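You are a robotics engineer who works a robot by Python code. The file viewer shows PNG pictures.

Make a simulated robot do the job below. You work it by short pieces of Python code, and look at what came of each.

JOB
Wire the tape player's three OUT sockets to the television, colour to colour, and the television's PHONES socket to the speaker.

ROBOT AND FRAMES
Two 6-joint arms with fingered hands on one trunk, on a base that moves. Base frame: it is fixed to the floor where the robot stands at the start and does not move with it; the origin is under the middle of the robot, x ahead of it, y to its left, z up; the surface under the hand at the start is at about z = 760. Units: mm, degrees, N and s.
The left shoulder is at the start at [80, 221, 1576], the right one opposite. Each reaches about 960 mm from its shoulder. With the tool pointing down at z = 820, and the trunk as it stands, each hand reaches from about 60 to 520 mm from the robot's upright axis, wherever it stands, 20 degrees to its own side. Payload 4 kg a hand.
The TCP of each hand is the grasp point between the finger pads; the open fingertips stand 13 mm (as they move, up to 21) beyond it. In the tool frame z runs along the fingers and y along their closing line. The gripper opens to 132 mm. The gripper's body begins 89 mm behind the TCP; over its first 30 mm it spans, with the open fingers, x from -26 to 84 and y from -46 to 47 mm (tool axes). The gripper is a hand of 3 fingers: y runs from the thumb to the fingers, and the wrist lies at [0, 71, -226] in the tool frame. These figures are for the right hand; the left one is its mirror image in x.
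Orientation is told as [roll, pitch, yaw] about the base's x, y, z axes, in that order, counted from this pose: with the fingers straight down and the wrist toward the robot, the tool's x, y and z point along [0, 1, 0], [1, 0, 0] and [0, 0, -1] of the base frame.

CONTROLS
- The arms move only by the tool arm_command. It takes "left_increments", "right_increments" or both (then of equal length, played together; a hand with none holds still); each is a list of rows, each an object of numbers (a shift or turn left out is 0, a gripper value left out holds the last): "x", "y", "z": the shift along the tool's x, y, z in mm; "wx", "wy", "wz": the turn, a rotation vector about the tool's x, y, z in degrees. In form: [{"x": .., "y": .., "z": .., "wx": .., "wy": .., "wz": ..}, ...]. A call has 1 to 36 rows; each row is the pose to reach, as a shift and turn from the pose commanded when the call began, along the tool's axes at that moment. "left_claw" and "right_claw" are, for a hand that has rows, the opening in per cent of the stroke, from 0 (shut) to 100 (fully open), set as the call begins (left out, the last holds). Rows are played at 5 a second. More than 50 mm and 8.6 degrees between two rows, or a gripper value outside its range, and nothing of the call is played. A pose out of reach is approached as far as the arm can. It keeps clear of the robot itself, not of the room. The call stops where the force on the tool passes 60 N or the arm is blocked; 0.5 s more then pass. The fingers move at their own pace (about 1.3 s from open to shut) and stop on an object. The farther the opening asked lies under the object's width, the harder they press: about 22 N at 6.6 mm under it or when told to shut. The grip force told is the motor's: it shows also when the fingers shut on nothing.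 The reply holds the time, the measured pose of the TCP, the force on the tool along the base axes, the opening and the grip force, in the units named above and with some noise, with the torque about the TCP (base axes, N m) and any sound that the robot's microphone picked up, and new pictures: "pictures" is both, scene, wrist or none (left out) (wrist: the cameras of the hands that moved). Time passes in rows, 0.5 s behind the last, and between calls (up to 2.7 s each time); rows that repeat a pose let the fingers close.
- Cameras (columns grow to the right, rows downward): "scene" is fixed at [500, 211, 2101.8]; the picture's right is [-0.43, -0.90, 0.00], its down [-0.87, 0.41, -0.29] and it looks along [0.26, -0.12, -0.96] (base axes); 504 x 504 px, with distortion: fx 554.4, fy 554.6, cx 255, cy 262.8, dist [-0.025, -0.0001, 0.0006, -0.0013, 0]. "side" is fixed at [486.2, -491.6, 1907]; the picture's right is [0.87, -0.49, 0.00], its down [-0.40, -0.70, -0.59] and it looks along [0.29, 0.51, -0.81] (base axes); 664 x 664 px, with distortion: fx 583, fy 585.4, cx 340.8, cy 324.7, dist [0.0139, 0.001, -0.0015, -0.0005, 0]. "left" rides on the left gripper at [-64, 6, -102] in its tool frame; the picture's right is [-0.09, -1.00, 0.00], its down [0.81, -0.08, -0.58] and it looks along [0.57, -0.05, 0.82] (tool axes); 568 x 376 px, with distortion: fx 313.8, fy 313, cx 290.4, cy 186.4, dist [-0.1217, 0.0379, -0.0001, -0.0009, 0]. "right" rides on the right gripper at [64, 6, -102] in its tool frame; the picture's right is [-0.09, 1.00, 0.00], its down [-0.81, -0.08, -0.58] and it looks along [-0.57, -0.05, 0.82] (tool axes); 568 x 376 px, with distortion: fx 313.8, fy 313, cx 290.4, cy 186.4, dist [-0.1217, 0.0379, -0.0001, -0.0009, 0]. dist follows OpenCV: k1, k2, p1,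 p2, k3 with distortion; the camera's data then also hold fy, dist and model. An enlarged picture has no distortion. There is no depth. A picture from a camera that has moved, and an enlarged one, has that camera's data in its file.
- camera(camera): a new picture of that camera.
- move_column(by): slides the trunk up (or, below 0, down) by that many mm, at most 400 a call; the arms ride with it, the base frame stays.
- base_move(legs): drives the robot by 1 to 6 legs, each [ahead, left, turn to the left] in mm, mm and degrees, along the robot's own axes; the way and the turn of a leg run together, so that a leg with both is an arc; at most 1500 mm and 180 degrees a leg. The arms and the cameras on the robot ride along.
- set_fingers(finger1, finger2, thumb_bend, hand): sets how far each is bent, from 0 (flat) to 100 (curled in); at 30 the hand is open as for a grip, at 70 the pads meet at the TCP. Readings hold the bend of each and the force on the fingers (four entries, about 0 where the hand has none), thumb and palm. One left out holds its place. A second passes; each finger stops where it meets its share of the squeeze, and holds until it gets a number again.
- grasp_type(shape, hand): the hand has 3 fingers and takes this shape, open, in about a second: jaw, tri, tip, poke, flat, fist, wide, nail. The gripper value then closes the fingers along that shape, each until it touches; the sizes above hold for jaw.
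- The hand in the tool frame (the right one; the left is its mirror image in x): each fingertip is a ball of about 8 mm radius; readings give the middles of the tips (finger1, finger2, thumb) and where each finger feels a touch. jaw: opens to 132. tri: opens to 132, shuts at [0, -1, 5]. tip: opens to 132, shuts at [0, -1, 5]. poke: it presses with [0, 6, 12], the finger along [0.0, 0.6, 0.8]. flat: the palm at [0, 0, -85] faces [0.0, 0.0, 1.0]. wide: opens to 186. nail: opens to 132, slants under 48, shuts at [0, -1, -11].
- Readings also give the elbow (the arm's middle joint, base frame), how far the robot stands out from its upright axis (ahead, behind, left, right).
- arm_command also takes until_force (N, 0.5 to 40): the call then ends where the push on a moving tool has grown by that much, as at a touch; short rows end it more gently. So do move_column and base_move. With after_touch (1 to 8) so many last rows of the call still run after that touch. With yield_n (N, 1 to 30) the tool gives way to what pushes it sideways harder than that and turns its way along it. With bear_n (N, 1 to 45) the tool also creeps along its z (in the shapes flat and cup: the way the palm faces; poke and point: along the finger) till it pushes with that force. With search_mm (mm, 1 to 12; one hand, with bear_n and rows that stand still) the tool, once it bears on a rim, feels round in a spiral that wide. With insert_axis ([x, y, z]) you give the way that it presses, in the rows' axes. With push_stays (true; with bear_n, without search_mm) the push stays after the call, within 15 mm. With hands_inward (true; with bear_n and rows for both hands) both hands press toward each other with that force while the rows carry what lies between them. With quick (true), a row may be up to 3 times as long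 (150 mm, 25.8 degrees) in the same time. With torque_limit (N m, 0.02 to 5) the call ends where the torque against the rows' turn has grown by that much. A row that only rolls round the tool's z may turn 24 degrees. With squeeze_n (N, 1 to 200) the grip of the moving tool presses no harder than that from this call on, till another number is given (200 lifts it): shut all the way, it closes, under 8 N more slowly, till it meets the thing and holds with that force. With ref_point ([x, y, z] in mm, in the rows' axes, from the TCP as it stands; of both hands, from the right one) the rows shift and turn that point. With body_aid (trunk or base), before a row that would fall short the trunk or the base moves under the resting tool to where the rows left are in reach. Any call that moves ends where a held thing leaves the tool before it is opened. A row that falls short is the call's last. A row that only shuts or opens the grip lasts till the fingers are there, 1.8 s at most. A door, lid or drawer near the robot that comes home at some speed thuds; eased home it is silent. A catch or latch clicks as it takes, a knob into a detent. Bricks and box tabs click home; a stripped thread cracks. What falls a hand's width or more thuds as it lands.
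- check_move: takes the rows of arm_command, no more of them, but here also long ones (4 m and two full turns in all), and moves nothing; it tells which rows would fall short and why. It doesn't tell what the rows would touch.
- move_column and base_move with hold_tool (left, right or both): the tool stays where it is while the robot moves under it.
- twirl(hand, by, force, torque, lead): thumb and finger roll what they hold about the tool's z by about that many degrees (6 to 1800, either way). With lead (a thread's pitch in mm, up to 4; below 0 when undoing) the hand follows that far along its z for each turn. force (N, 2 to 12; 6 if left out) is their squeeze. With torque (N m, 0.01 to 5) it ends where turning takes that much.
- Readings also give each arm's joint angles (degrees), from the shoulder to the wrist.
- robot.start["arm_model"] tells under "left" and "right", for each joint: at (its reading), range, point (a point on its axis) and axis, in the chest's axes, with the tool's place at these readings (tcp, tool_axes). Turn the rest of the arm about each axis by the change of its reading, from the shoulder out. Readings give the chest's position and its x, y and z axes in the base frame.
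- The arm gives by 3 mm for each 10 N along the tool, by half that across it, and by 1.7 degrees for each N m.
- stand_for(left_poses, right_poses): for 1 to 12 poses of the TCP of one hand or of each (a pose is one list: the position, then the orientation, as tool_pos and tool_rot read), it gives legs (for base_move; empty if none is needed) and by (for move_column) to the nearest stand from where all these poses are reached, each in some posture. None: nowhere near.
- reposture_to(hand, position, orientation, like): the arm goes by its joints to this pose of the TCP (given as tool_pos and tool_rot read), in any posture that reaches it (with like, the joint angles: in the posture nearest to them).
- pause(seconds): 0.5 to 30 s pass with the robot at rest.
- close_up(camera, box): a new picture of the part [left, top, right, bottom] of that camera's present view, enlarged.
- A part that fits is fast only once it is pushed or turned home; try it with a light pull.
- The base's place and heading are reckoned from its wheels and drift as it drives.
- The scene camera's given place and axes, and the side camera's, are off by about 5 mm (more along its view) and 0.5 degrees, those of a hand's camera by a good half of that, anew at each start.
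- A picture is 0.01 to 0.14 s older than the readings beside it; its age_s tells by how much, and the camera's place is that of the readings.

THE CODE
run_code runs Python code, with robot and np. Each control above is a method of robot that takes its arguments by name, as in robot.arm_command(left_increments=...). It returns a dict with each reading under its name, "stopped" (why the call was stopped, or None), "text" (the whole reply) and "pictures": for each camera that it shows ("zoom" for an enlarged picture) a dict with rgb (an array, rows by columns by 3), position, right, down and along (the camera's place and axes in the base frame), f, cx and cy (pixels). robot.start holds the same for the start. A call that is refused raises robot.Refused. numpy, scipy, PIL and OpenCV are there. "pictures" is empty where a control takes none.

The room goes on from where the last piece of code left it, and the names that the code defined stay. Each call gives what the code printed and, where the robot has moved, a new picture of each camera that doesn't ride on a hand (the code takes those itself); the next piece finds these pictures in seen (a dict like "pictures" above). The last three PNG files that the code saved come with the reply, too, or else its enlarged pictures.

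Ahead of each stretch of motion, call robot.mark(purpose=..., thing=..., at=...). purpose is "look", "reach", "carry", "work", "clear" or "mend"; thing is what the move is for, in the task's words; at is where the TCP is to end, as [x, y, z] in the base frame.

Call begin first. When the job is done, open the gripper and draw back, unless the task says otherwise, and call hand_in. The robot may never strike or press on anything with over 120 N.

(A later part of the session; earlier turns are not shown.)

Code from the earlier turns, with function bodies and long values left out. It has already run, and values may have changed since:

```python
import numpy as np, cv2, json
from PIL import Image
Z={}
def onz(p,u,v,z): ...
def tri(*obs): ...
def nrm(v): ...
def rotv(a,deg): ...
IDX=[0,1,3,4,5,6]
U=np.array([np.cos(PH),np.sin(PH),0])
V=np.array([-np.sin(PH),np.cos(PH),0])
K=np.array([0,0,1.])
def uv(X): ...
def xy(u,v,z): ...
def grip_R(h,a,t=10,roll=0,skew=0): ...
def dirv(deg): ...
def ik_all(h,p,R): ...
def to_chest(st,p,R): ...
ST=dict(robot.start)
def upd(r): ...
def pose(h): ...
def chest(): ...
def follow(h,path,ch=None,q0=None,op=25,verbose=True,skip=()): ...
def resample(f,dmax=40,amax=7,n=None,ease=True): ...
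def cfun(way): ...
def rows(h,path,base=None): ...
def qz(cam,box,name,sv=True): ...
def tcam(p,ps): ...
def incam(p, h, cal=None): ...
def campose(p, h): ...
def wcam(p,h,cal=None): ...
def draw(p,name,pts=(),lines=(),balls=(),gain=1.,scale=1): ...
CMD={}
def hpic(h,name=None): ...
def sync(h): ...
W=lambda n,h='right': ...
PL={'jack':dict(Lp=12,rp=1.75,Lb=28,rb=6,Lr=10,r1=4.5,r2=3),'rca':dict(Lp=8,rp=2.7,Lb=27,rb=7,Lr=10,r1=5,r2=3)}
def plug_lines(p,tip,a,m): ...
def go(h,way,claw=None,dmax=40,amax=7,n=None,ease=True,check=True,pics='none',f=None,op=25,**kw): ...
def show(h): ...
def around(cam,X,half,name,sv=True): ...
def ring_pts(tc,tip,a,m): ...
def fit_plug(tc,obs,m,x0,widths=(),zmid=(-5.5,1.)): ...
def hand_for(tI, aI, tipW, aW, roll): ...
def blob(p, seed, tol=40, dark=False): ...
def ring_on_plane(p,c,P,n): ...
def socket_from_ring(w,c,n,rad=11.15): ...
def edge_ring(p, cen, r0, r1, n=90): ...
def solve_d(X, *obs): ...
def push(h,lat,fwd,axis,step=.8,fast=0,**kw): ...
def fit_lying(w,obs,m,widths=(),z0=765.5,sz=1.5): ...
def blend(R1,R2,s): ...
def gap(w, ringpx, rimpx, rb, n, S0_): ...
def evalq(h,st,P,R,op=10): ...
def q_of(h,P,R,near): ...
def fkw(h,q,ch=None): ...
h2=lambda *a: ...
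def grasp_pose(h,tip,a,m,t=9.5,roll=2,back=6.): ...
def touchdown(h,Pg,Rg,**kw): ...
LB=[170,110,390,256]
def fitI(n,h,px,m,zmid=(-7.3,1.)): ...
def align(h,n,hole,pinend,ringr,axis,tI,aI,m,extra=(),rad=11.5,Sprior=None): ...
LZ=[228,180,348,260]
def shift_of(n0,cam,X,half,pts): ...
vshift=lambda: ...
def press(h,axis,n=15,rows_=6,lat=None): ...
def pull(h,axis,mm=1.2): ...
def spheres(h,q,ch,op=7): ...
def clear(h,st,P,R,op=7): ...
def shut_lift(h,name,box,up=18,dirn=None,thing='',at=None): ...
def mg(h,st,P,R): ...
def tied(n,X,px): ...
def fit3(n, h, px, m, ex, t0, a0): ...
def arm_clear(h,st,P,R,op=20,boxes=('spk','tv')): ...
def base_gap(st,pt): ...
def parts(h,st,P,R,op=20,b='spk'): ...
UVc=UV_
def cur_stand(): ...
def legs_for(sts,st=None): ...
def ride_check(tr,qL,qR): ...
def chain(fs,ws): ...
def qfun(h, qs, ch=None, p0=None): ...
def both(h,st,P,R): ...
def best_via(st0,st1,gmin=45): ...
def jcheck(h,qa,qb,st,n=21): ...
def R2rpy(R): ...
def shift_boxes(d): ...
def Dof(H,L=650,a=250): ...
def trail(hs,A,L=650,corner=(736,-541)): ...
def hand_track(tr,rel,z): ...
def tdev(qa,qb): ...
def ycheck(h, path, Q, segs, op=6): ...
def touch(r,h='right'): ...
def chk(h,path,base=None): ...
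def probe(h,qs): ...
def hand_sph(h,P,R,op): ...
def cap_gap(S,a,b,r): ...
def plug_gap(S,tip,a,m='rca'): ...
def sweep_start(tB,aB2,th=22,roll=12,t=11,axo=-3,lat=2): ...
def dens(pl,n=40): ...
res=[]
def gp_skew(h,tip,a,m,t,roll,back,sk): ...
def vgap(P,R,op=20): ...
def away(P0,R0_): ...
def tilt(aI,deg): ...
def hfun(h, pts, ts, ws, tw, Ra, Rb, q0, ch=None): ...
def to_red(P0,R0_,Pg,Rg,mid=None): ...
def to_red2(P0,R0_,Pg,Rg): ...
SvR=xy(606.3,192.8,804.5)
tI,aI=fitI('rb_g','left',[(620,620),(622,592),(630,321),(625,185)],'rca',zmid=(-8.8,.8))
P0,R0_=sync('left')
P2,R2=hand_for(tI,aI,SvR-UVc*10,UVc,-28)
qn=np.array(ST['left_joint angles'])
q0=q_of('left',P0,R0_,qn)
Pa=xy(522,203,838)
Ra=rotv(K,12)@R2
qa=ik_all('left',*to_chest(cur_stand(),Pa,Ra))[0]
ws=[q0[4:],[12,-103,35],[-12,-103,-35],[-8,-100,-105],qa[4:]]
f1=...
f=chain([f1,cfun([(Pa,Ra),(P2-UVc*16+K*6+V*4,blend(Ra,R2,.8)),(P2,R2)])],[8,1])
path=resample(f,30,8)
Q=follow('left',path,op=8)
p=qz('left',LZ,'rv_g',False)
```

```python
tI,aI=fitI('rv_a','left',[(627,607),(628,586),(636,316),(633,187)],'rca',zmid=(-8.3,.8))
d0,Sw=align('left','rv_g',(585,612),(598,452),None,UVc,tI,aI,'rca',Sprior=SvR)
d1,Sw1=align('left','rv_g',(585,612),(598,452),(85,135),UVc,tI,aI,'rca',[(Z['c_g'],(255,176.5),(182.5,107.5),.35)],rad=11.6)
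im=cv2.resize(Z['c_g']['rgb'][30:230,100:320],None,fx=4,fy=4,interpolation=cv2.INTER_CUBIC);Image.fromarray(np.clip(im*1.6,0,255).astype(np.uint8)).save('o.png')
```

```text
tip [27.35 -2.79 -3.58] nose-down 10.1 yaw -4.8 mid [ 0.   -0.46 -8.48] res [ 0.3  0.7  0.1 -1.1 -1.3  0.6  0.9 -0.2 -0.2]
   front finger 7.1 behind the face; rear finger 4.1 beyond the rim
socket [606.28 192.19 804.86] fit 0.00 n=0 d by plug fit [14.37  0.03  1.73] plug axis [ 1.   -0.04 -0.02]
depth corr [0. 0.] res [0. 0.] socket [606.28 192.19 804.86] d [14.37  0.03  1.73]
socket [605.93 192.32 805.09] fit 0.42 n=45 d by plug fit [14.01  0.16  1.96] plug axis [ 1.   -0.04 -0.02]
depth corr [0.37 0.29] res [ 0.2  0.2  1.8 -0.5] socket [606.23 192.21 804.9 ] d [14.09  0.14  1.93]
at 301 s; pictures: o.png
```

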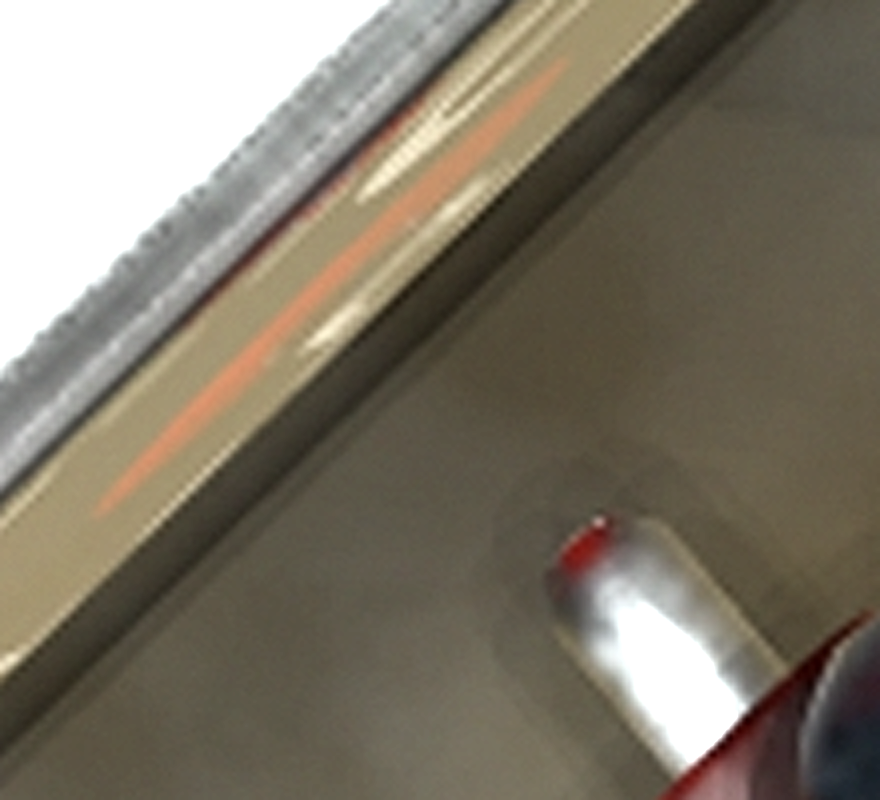

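```python
d1,Sw1=align('left','rv_g',(585,612),(598,452),(85,135),UVc,tI,aI,'rca',[(Z['c_g'],(255.5,177.7),(183.4,101.9),.35)],rad=11.6)
P,R=sync('left');lat=d1-UVc*(d1@UVc);print(uv(lat))
robot.mark(purpose='work',thing='press the red plug into the tape player OUT R socket',at=[float(x) for x in P+UVc*22])
r=push('left',lat,d1@UVc+9,UVc,step=.7,fast=d1@UVc-4,until_force=5)
p=qz('left',LZ,'rv_h',False);draw(p,'o.png',gain=1.2,scale=2)
P,R=sync('left');print('tip',uv(P+R@tI))
```

```text
socket [605.93 192.32 805.09] fit 0.42 n=45 d by plug fit [14.01  0.16  1.96] plug axis [ 1.   -0.04 -0.02]
depth corr [ 0.87 -0.25] res [ 0.4 -0.2  0.8 -0.2] socket [606.63 192.07 804.64] d [14.9  -0.17  1.37]
[0.01 0.22 1.37]
left uv [583.19 188.93 798.3 ] rpy [11.1, -27.1, -76.5] F [-2.05  0.21 -0.6 ] M [0.01 0.05 0.01] open 6.5 grip 22.1 q [58.1, -8.4, 0.0, 107.4, 2.0, -83.2, -148.6]
   tips [[-11.6, 10.9, -11.6], [11.7, 11.3, -10.5], [-0.2, -10.6, -12.8]] ff [9.8, 8.9, 0.0, 0.1, 17.1, 0.0] stopped stopped in row 17 (left hand): the force on the tool changed by as much as was asked; the commanded pose now lies on the row's line, as far along as t
   ['left_touch: [[-8.2, 4.4, -6.9], [8.8, 4.8, -4.6], [0.2, -5.7, -10.9]]']
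moved [15.94 -0.2   2.2 ]
tip [610.46 192.17 805.27]
at 305 s; pictures: scene, side, o.png
```

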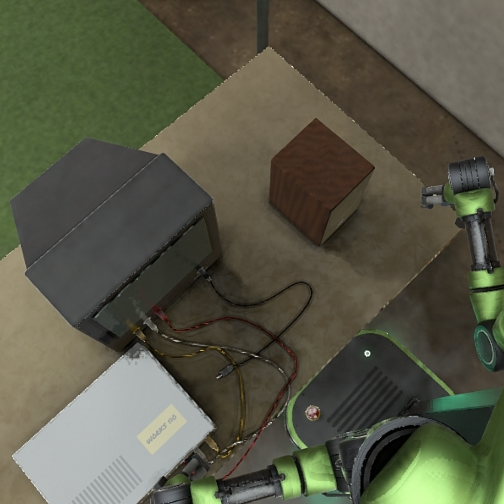

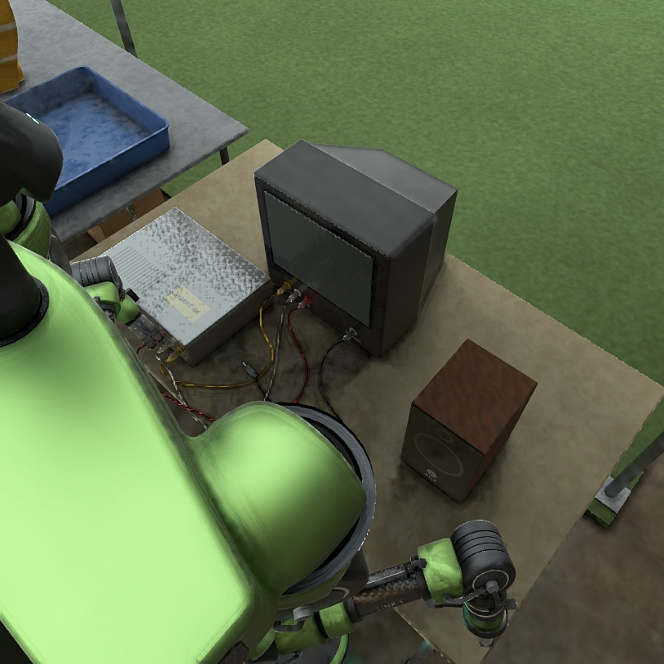

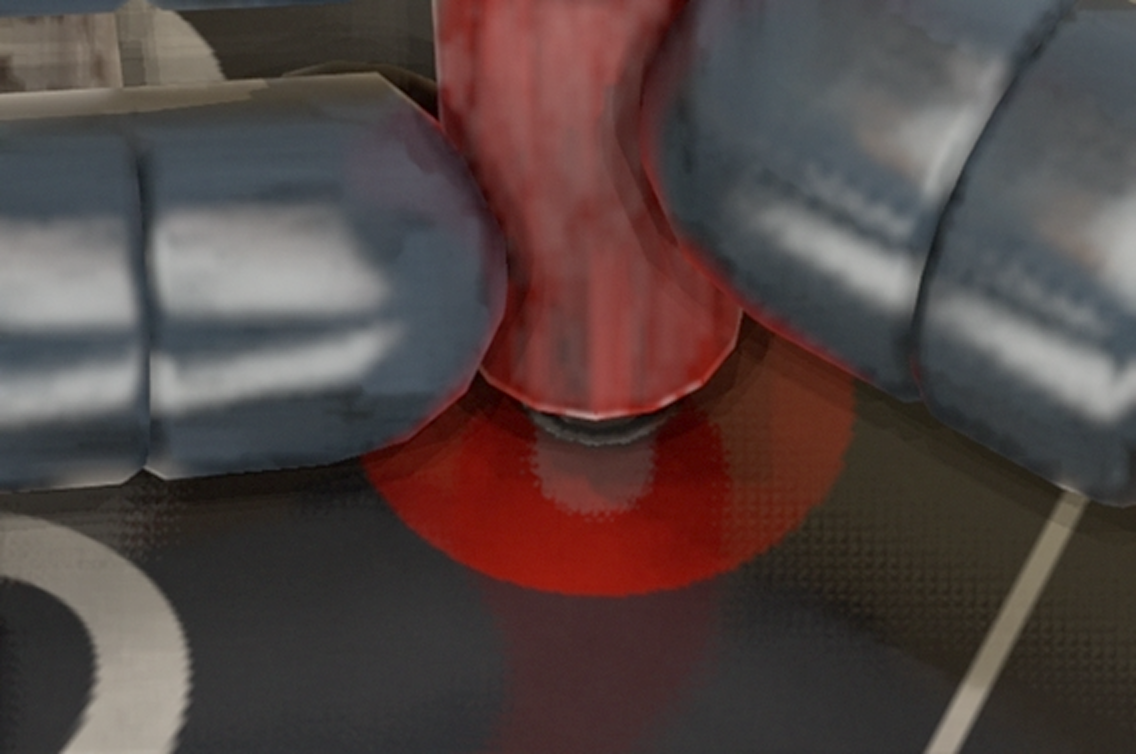

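```python
r=press('left',UVc,16,12)
P,R=sync('left');print('tip',uv(P+R@tI))
if 'snap' in r['text']:
    r=pull('left',UVc,9.);P,R=sync('left');print('tip',uv(P+R@tI))
p=qz('left',LZ,'rv_i',False);draw(p,'o.png',gain=1.2,scale=2)
p=around('scene',xy(683,-45,766),24,'c_blk',False);draw(p,'o2.png',gain=1.8,scale=2)
p=qz('scene',[130,200,380,450],'c_a',False);draw(p,'o3.png',gain=1.5,scale=2)
```

```text
left uv [589.59 189.26 797.  ] rpy [11.0, -27.2, -76.4] F [-11.8    1.21  -0.2 ] M [ 0.02 -0.15  0.03] open 7.0 grip 21.6 q [56.8, -7.7, 0.0, 106.7, 1.6, -83.3, -147.3]
   tips [[-12.1, 11.1, -11.6], [11.7, 11.3, -10.5], [0.1, -10.1, -14.0]] ff [12.6, 8.7, 0.1, 0.0, 18.4, 0.1] stopped 
   ['left_mean force: [-8.71, -2.96, 0.18]', 'left_touch: [[-8.3, 5.8, -7.9], [7.6, 4.9, -4.8], [-0.3, -5.6, -10.9]]', 'heard: snap']
tip [615.12 192.42 805.87]
left uv [587.87 188.93 799.  ] rpy [11.2, -26.9, -76.7] F [5.27 0.74 0.9 ] M [-0.04  0.   -0.04] open 6.8 grip 21.8 q [57.5, -8.1, 0.0, 107.0, 2.0, -83.1, -148.0]
   tips [[-12.1, 9.8, -12.7], [11.7, 11.3, -10.5], [0.5, -10.9, -12.7]] ff [9.3, 9.2, 0.0, 0.0, 17.3, 0.0] stopped 
   ['left_mean force: [4.76, 1.39, 0.83]', 'left_touch: [[-7.9, 5.4, -5.5], [7.5, 4.8, -5.2], [-0.7, -5.7, -10.3]]']
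mean uv [ 4.95 -0.32  0.83]
tip [614.01 192.5  804.46]
at 309 s; pictures: scene, side, o.png, o2.png, o3.png
```

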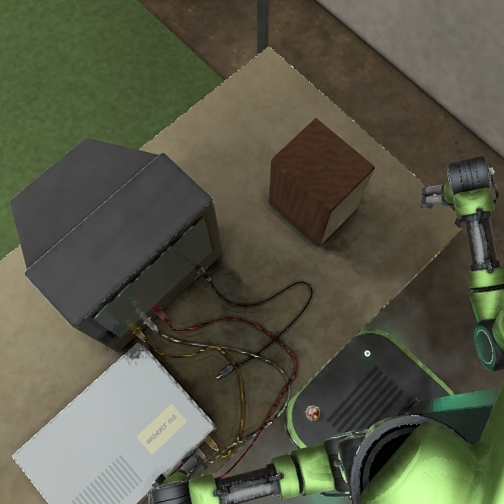

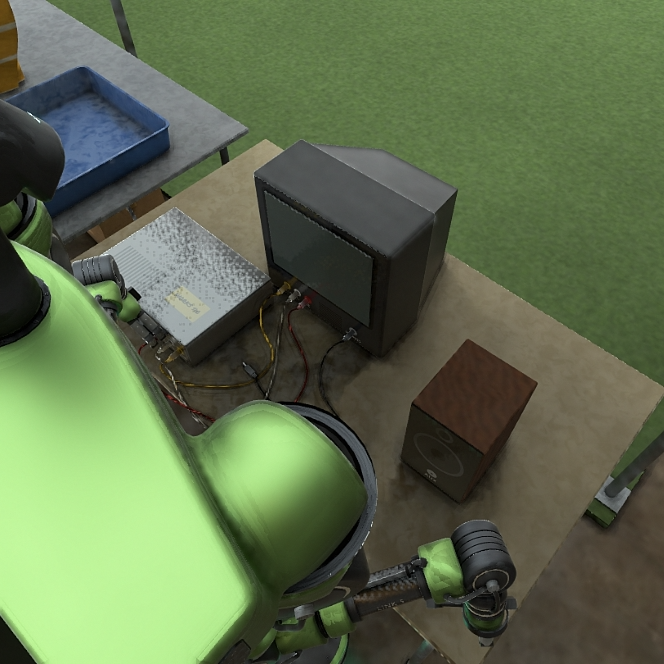

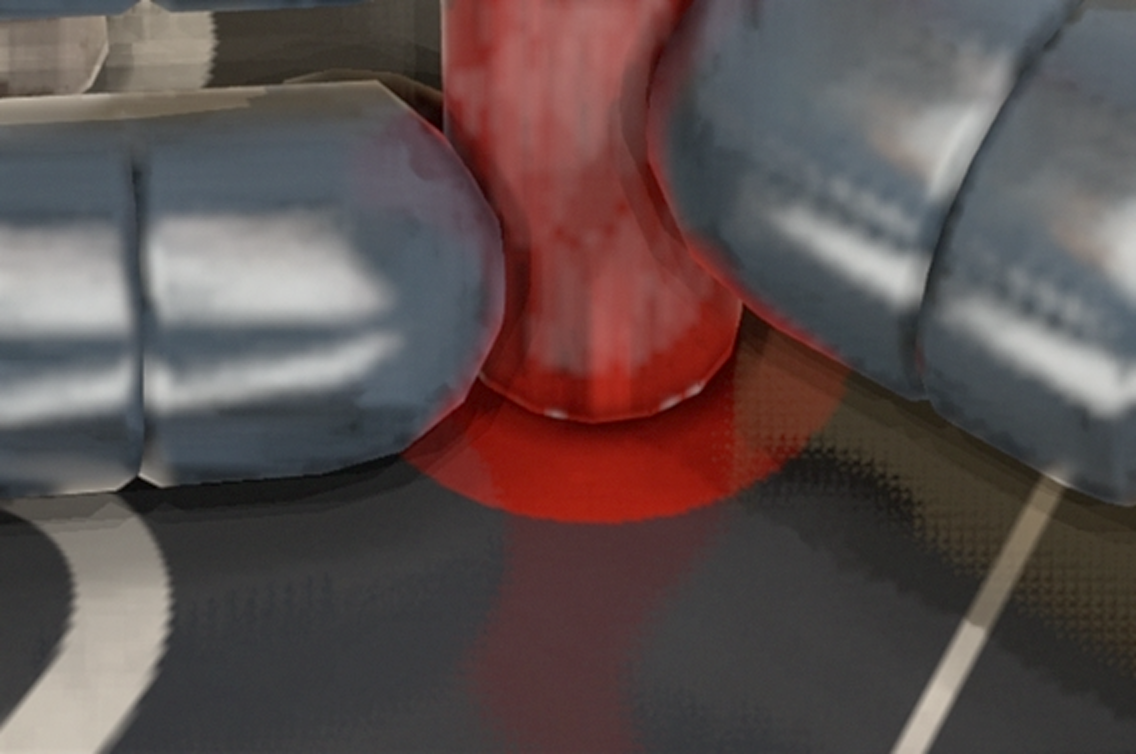

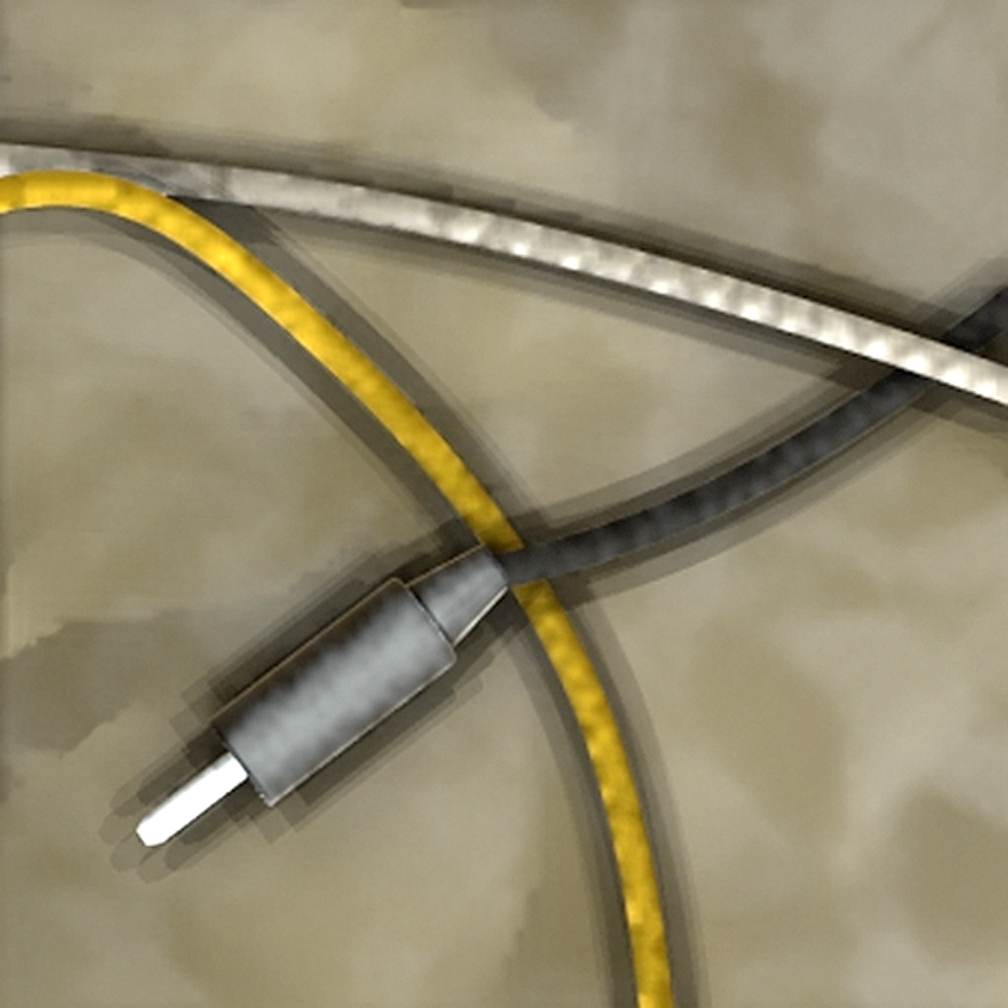

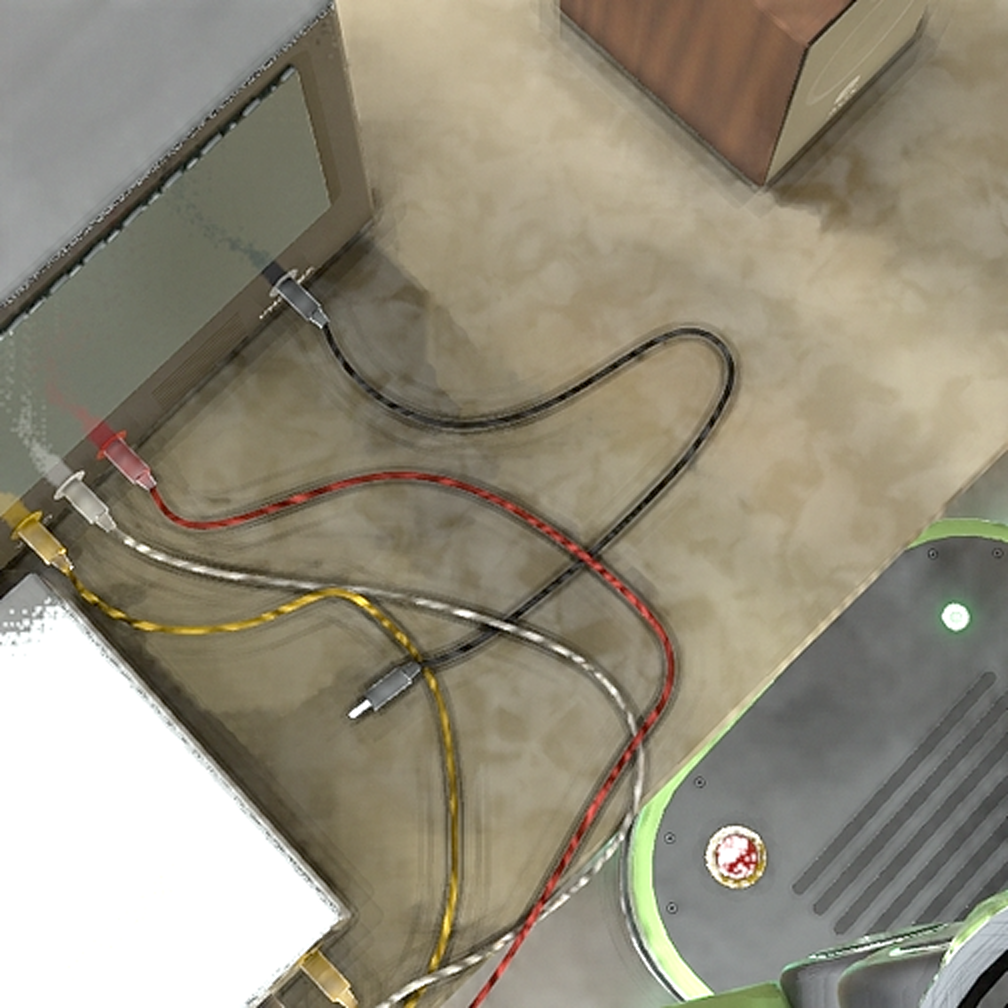

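```python
cb_=Z['c_blk'];tK=onz(cb_,*h2(143,838),770.5);rK=onz(cb_,*h2(496,566),770.5);aK=nrm(tK-rK);print(np.linalg.norm(tK-rK));tK=tK+xy(-.5,3.5,-5);print(uv(tK),np.degrees(np.arctan2(aK[1],aK[0]))-20)
AUX,e=tri(('s_aux2',366,351),('c_aux',252,252));print('aux rough',uv(AUX),e)
draw(Z['c_aux'],'o.png',gain=1.6,scale=2)
PgK,RgK=grasp_pose('right',tK,aK,PL['jack'],7.5,1,7);print(uv(PgK),both('right',cur_stand(),PgK,RgK))
tj,aj=np.array([-33,-2,-4.5]),nrm([-1,-.06,.12])
for roll in(-50,-35,-20,0,20,35,50):
    P,R=hand_for(tj,aj,xy(752,-468,803),dirv(.8),roll);print(roll,parts('right',cur_stand(),P,R,op=7))
```

```text
49.6790637558147
[684.72  13.45 765.5 ] 82.17588689781145
aux rough [ 742.48 -477.58  796.66] [1.3, 1.3]
[679.72 -17.62 759.  ] [([-62, 22, 62, -37, -67, -98], 45), ([-62, 22, 62, 143, 67, 82], 21)]
-50 (array([ -36,    6,   68,  -82, -117,  -70]), -2, {'tip0': 0, 'finger1': 0, 'palm2': 3, 'cam3': 54, 'flange4': 23})
-35 (array([ -32,    0,   83,  -72, -111,  -73]), 4, {'tip0': 0, 'finger1': 1, 'palm2': 3, 'cam3': 53, 'flange4': 7})
-20 (array([ -27,   -4,   95,  -60, -106,  -76]), 9, {'tip0': 0, 'finger1': 1, 'palm2': 2, 'cam3': 53, 'flange4': 3, 'wrist5': 35})
0 (array([-16,  -8, 105, -41, -98, -81]), 17, {'tip0': 0, 'finger1': 0, 'palm2': 2, 'cam3': 53, 'flange4': 2, 'wrist5': 13, 'forearm6': 67})
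20 (array([ -2,  -9, 108, -20, -92, -90]), 23, {'tip0': 0, 'finger1': 0, 'palm2': 1, 'cam3': 52, 'flange4': 2, 'wrist5': 13, 'forearm6': 69})
35 (array([  8,  -9, 106,  -4, -89, -98]), 26, {'tip0': 0, 'finger1': 0, 'palm2': 1, 'cam3': 52, 'flange4': 1, 'wrist5': 8, 'forearm6': 67})
50 (array([  17,   -7,  100,   11,  -89, -105]), 26, {'tip0': 0, 'finger1': 0, 'palm2': 2, 'cam3': 51, 'flange4': 6, 'wrist5': 4, 'forearm6': 65})
at 309 s; pictures: o.png
```

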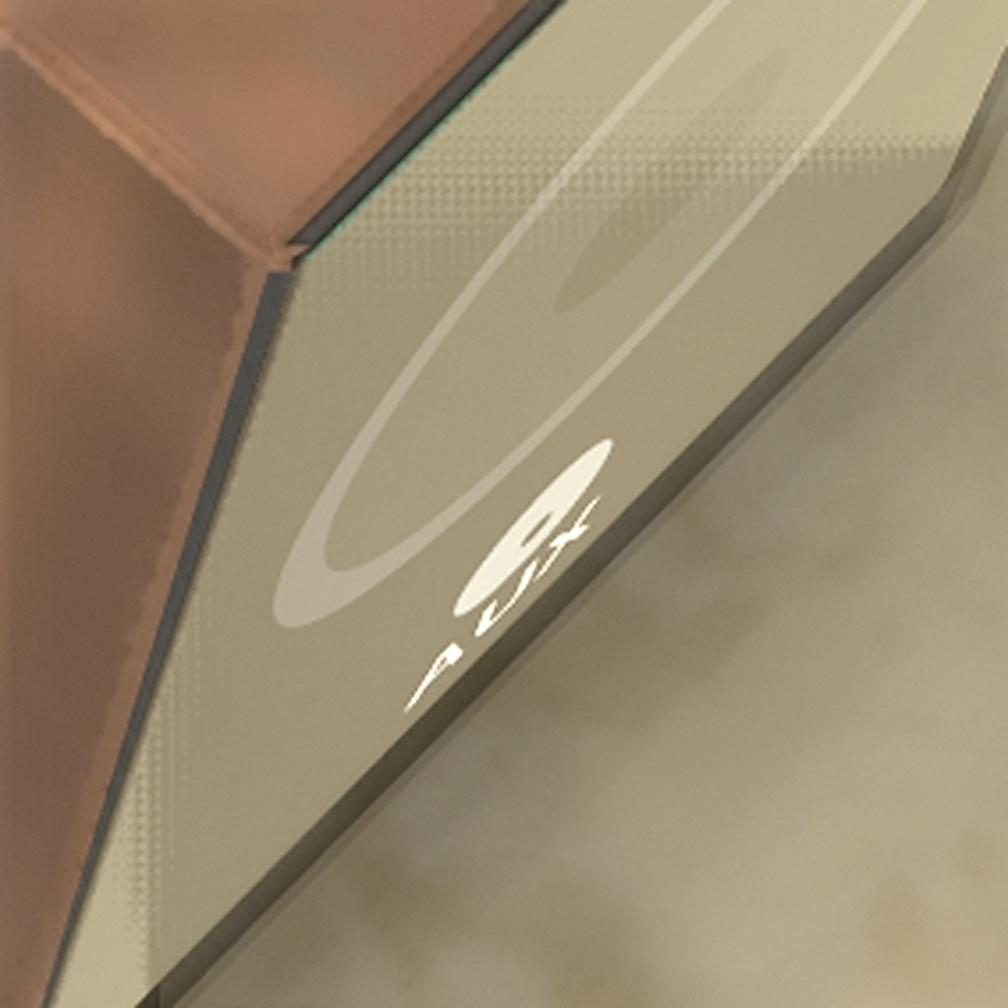

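```python
AUX,e=tri(('s_aux2',364,351),('c_aux',266.8,264.3));print('aux',uv(AUX),e);AUX=AUX+xy(0,4.5,-5)
def two_paths():
    Pl,Rl=sync('left');z_=Rl[:,2]
    Pr,Rr=sync('right');qn=np.array(ST['right_joint angles']);q0=q_of('right',Pr,Rr,qn);Ph=PgK+K*28;qe=ik_all('right',*to_chest(cur_stand(),Ph,RgK))[0]
    fr=hfun('right',[Pr,xy(650,-520,862),xy(672,-330,872),xy(678,-120,850),PgK+K*48-V*12,Ph],[0,.22,.5,.8,.93,1],[q0[4:],qe[4:]],[0,1],Rr,RgK,q0)
    pr=resample(fr,44,8)
    pl=resample(cfun([(Pl,Rl),(Pl-z_*13,Rl),(Pl-z_*48-UVc*12,Rl),(xy(555,270,925),grip_R('left',dirv(10),5,-18))]),24,7)
    return pl+[pl[-1]]*(len(pr)-len(pl)),pr
pl,pr=two_paths();Q=follow('left',pl,op=20);Q=follow('right',pr,op=19);print(Q[::2][:,IDX].round().tolist())
print(robot.check_move(left_increments=rows('left',pl,CMD['left']),right_increments=rows('right',pr,CMD['right']))['text'][:400])
print([uv(p[0]).round().tolist() for p in pr]);print([uv(p[0]).round().tolist() for p in pl[:9]])
```

```text
aux [ 739.47 -477.25  800.  ] [2.8, 2.8]
  left 20 rows; joint margin 14 at row 7 min|q6| 85 end [  62.    1.  120.  -10. -101. -144.] {'vcr:tip': (2, 0), 'vcr:finger': (3, 0), 'table:tip': (45, 0), 'table:finger': (44, 0)}
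  right 20 rows; joint margin 16 at row 0 min|q6| 72 end [ -62.   21.   69.  -36.  -72. -101.] {'spk:tip': (47, 9), 'spk:finger': (30, 10), 'table:tip': (28, 19), 'table:finger': (35, 19)}
[[31.0, -21.0, 126.0, -25.0, -99.0, -80.0], [18.0, -24.0, 129.0, -26.0, -97.0, -82.0], [5.0, -25.0, 130.0, -27.0, -94.0, -84.0], [-8.0, -24.0, 130.0, -28.0, -92.0, -86.0], [-20.0, -22.0, 129.0, -29.0, -89.0, -88.0], [-33.0, -19.0, 127.0, -30.0, -86.0, -90.0], [-44.0, -12.0, 120.0, -32.0, -83.0, -93.0], [-52.0, -4.0, 110.0, -33.0, -79.0, -96.0], [-58.0, 7.0, 95.0, -34.0, -76.0, -98.0], [-62.0, 19.0, 73.0, -35.0, -73.0, -100.0]]
right hand would fall short: row 3, 4, 5, 6, 7, 8, 9, 10, 11, 12, 13, 14, 15, 16, 17, 18, 19, 20 (row 3: the arm would meet the robot's body; short by 24.0 mm and 7.0 degrees; another posture of the arm reaches the last pose; with body_aid the robot looks for a place from which the rows are in reach)
left fingertips at the last pose, as now bent (base frame): [[420.0, 431.0, 939.0], [441.0, 442.0,
[[606.0, -644.0, 844.0], [616.0, -616.0, 849.0], [626.0, -588.0, 853.0], [636.0, -561.0, 858.0], [646.0, -533.0, 861.0], [655.0, -504.0, 863.0], [662.0, -473.0, 866.0], [666.0, -441.0, 868.0], [668.0, -408.0, 870.0], [670.0, -372.0, 871.0], [672.0, -334.0, 872.0], [674.0, -291.0, 871.0], [676.0, -248.0, 868.0], [677.0, -206.0, 864.0], [677.0, -163.0, 857.0], [678.0, -121.0, 850.0], [679.0, -80.0, 837.0], [680.0, -42.0, 817.0], [680.0, -22.0, 798.0], [680.0, -18.0, 787.0]]
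[[585.0, 195.0, 809.0], [575.0, 205.0, 828.0], [566.0, 216.0, 847.0], [561.0, 228.0, 867.0], [557.0, 241.0, 886.0], [556.0, 255.0, 905.0], [555.0, 265.0, 918.0], [555.0, 270.0, 925.0], [555.0, 270.0, 925.0]]
at 309 s; pictures: scene, side
```

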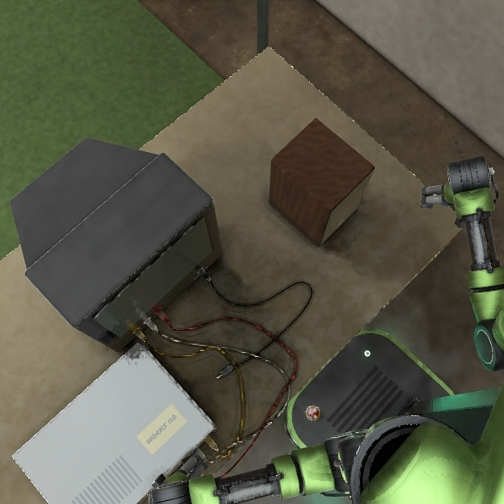

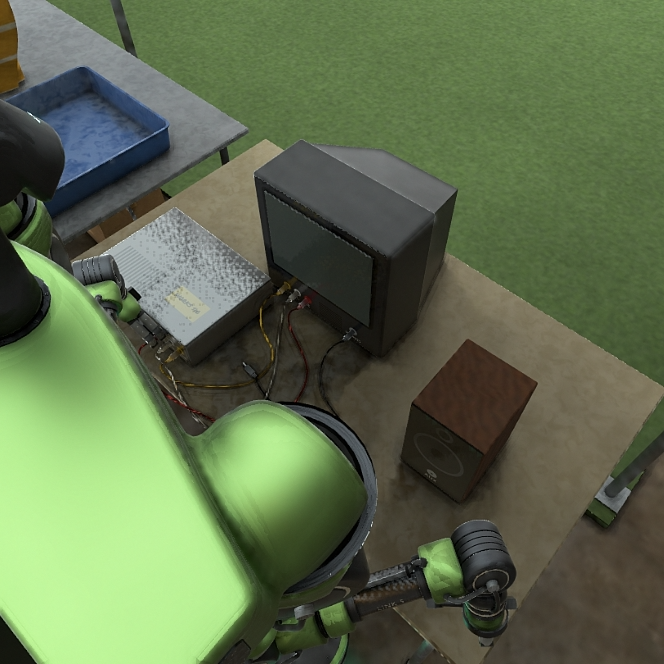

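```python
def two_paths():
    Pl,Rl=sync('left');z_=Rl[:,2]
    Pr,Rr=sync('right');qn=np.array(ST['right_joint angles']);q0=q_of('right',Pr,Rr,qn);Ph=PgK+K*28;qe=ik_all('right',*to_chest(cur_stand(),Ph,RgK))[0]
    fr=hfun('right',[Pr,xy(645,-590,836),xy(660,-480,836),xy(668,-320,842),xy(678,-120,842),PgK+K*48-V*12,Ph],[0,.12,.28,.5,.8,.93,1],[q0[4:],[-27,-104,-84],[-31,-92,-92],qe[4:]],[0,.2,.5,1],Rr,RgK,q0)
    pr=resample(fr,44,8)
    pl=resample(cfun([(Pl,Rl),(Pl-z_*13,Rl),(Pl-z_*48-UVc*12,Rl),(xy(555,270,925),grip_R('left',dirv(10),5,-18))]),24,7)
    return pl+[pl[-1]]*(len(pr)-len(pl)),pr
pl,pr=two_paths();Q=follow('right',pr,op=19);print(Q[::2][:,IDX].round().tolist())
c=robot.check_move(left_increments=rows('left',pl,CMD['left']),right_increments=rows('right',pr,CMD['right']))['text'];print(c[:300])
```

```text
right 20 rows; joint margin 11 at row 3 min|q6| 72 end [ -62.   21.   69.  -36.  -72. -101.] {'spk:tip': (49, 9), 'spk:finger': (32, 10), 'table:tip': (28, 19), 'table:finger': (35, 19)}
[[31.0, -19.0, 124.0, -25.0, -101.0, -80.0], [16.0, -17.0, 122.0, -26.0, -104.0, -82.0], [2.0, -17.0, 122.0, -27.0, -104.0, -85.0], [-10.0, -17.0, 122.0, -29.0, -101.0, -87.0], [-22.0, -16.0, 121.0, -30.0, -98.0, -89.0], [-33.0, -14.0, 120.0, -31.0, -93.0, -91.0], [-44.0, -9.0, 115.0, -32.0, -88.0, -94.0], [-52.0, -2.0, 106.0, -34.0, -83.0, -97.0], [-58.0, 7.0, 94.0, -35.0, -78.0, -99.0], [-62.0, 19.0, 74.0, -36.0, -74.0, -100.0]]
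every row is in reach
left fingertips at the last pose, as now bent (base frame): [[420.0, 431.0, 939.0], [441.0, 442.0, 940.0], [420.0, 455.0, 935.0]]
right fingertips at the last pose, as now bent (base frame): [[632.0, 199.0, 797.0], [627.0, 222.0, 799.0], [665.0, 218.0, 799.0]]
at 309 s; pictures: scene, side
```

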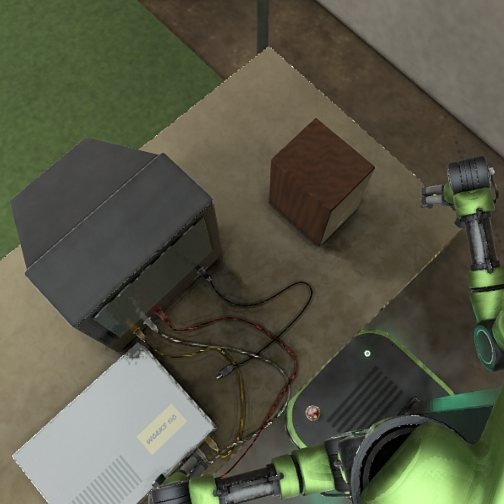

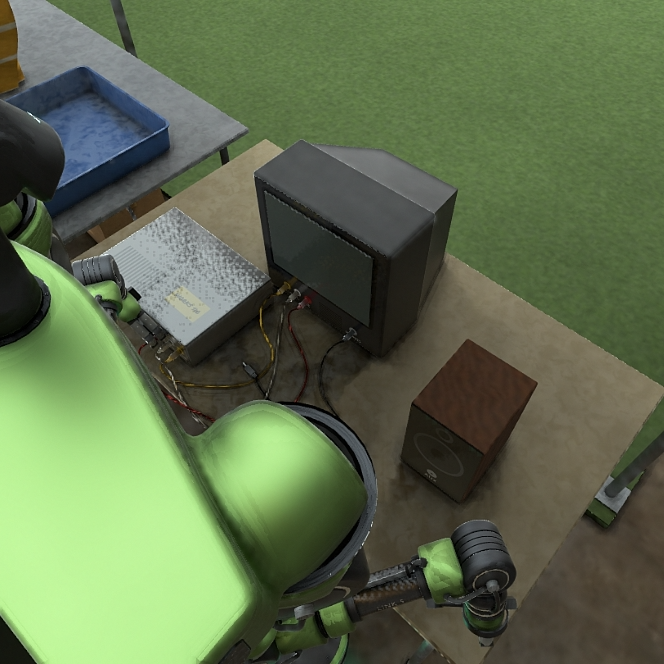

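```python
import inspect
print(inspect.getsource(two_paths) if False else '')
robot.mark(purpose='clear',thing='red plug in tape player OUT R',at=[float(x) for x in pose('left')[0]])
r=upd(robot.arm_command(left_increments=[{}],left_claw=15))
print(r['text'] if isinstance(r,dict) else r)
```

```text
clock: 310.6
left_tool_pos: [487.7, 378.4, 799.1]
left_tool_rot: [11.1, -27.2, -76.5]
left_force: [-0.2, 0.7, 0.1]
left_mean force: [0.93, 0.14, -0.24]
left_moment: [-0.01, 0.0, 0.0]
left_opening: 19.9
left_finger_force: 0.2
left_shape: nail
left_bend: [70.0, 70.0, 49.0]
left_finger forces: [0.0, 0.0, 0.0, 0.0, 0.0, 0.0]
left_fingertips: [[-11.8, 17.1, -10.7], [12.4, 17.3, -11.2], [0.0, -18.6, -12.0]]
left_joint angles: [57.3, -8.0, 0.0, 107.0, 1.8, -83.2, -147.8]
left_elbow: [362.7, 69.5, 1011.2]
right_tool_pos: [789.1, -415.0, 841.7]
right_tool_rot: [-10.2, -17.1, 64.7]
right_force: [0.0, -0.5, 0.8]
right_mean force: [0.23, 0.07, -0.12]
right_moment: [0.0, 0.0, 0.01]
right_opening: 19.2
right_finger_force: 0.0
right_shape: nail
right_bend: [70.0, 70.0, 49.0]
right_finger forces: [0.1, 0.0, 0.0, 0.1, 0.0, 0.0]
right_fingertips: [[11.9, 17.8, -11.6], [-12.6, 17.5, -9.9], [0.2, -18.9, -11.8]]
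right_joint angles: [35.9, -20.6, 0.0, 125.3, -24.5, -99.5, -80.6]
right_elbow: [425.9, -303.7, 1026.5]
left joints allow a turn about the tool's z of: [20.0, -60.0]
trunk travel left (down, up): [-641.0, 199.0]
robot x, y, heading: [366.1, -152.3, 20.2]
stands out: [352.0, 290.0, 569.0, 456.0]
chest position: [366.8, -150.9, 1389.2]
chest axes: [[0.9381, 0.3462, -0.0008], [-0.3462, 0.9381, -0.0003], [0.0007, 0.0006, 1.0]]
at 311 s; pictures: scene, side
```

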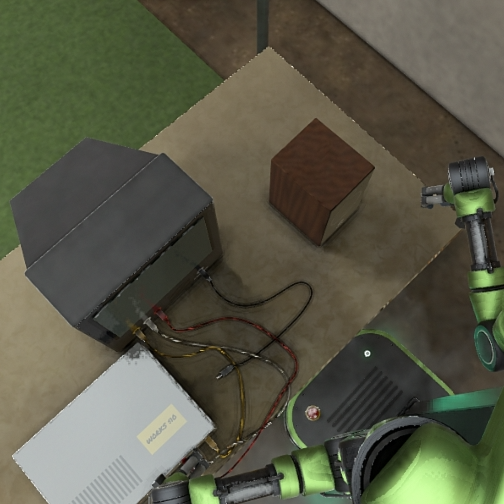

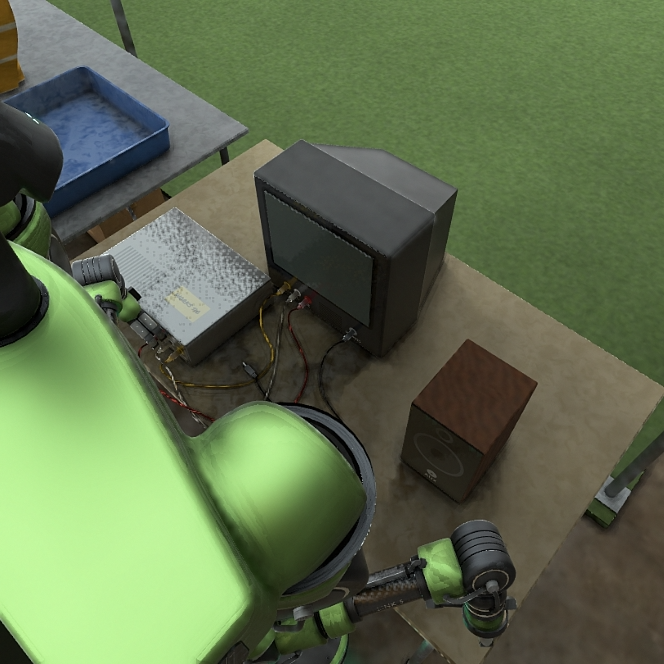

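```python
robot.mark(purpose='reach',thing='loose black plug of the PHONES lead',at=[float(x) for x in PgK])
pl,pr=two_paths()
print(len(pl),len(pr))
r=upd(robot.arm_command(left_increments=rows('left',pl,CMD['left']),right_increments=rows('right',pr,CMD['right'])))
print(r['text'][:1500], r['stopped'])
CMD['left']=pl[-1];CMD['right']=pr[-1]
p=qz('right',[190,85,410,231],'kb1',False)
draw(p,'o.png',gain=2,scale=2)
```

```text
20 20
clock: 315.9
left_tool_pos: [427.2, 444.4, 925.7]
left_tool_rot: [4.8, -18.1, -60.0]
left_force: [-0.1, 0.0, 0.8]
left_moment: [0.01, 0.03, 0.0]
left_opening: 19.9
left_finger_force: 0.1
left_shape: nail
left_bend: [70.0, 70.0, 49.0]
left_finger forces: [0.0, 0.0, 0.0, 0.0, 0.0, 0.0]
left_fingertips: [[-11.8, 17.1, -10.7], [12.4, 17.3, -11.2], [0.0, -18.6, -12.0]]
left_joint angles: [62.7, 0.8, 0.0, 121.0, -10.2, -101.6, -144.4]
left_elbow: [369.2, 124.8, 1013.5]
right_tool_pos: [644.2, 216.2, 787.3]
right_tool_rot: [-7.5, -0.8, -167.8]
right_force: [-0.2, -0.6, 0.4]
right_moment: [-0.01, 0.02, -0.01]
right_opening: 19.2
right_finger_force: 0.1
right_shape: nail
right_bend: [70.0, 70.0, 49.0]
right_finger forces: [0.0, 0.0, 0.0, 0.0, 0.1, 0.1]
right_fingertips: [[11.9, 17.8, -11.6], [-12.6, 17.5, -9.9], [0.2, -18.9, -11.8]]
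right_joint angles: [-62.3, 20.3, 0.0, 69.8, -36.2, -72.2, -100.9]
right_elbow: [540.0, -166.9, 1049.6]
left joints allow a turn about the tool's z of: [30.0, -30.0]
right joints allow a turn about the tool's z of: [290.0, -50.0]
trunk travel left (down, up): [-641.0, 199.0]
robot x, y, heading: [366.1, -152.3, 20.2]
stands out: [464.0, 290.0, 624.0, 315.0]
chest position: [367.1, -148.3, 1388.8]
chest axes: [[0.9382, 0.3462, -0.0013], [-0.3462, 0.9382, -0.0017], [0.0007, 0.0021, 1.0]] None
at 316 s; pictures: scene, side, o.png
```

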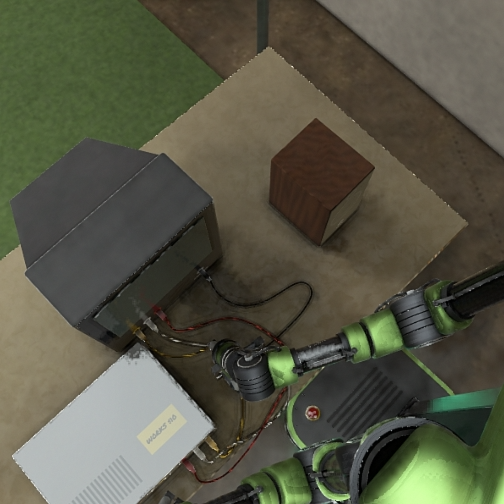

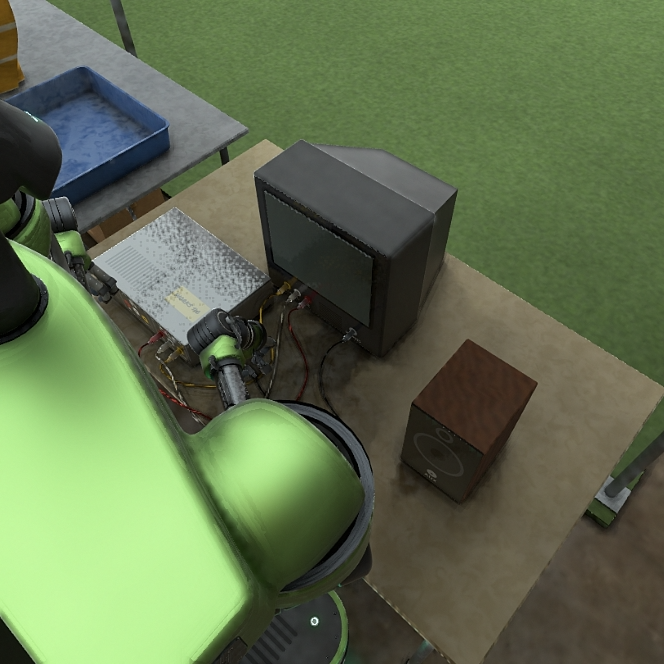

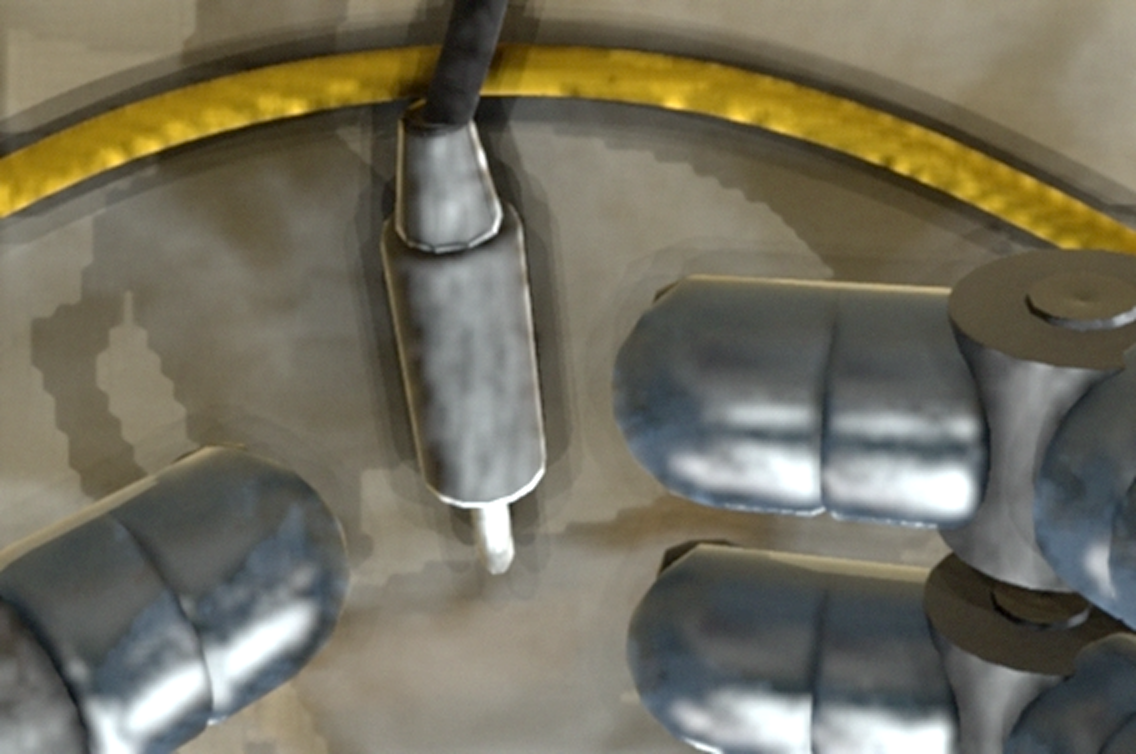

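```python
res=fit_lying(W('kb1','right'),[h2((498,573)),h2((487,506)),h2((447,250)),h2((436,128))],PL['jack'],z0=765.5,sz=.7)
print(res)
print(PL['jack'])
print(uv(tK),aK, uv(PgK))
```

```text
Traceback (most recent call last):
  File "code206", line 1, in <module>
    res=fit_lying(W('kb1','right'),[h2((498,573)),h2((487,506)),h2((447,250)),h2((436,128))],PL['jack'],z0=765.5,sz=.7)
  File "code52", line 3, in fit_lying
    obs=np.array(obs,float);t0=onz(w,*obs[0],z0);a0=t0-onz(w,*obs[-1],z0+m['r2']);th0=np.arctan2(a0[1],a0[0])
                               ~~~^^^^^^^^^^^^^^
TypeError: onz() missing 1 required positional argument: 'z'
at 316 s; pictures: none, as the robot has not moved
```

```python
print(h2((498,573)))
```

```text
<lambda> (*a)
<lambda> (n, h='right')
[[248.75 286.25]]
at 316 s; pictures: none, as the robot has not moved
```

```python
res=fit_lying(W('kb1','right'),[h2(498,573),h2(487,506),h2(447,250),h2(436,128)],PL['jack'],z0=765.5,sz=.7)
print(res)
print(PL['jack'])
print(uv(tK),aK, uv(PgK))
w=W('kb1','right')
for px in [(200,120),(380,78),(440,72),(520,70),(700,90),(900,150)]:
    print(px,np.round(uv(onz(w,*h2(*px),762)),1))
```

```text
tip [687.78  14.08 765.64] dir 82.3 res [-0.3  0.4  0.1 -0.1  1.  -1.8 -0.7  1.4  0.2]
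(array([641.49, 248.46, 765.64]), array([-0.21,  0.98,  0.  ]))
{'Lp': 14, 'rp': 1.75, 'Lb': 28, 'rb': 5.8, 'Lr': 9.7, 'r1': 4.3, 'r2': 3}
[684.72  13.45 765.5 ] [-0.21  0.98  0.  ] [679.72 -17.62 759.  ]
(200, 120) [700.4 -39.4 762. ]
(380, 78) [684.7 -39.5 762. ]
(440, 72) [679.8 -38.9 762. ]
(520, 70) [673.3 -37.5 762. ]
(700, 90) [659.2 -32.2 762. ]
(900, 150) [643.3 -22.6 762. ]
at 316 s; pictures: none, as the robot has not moved
```

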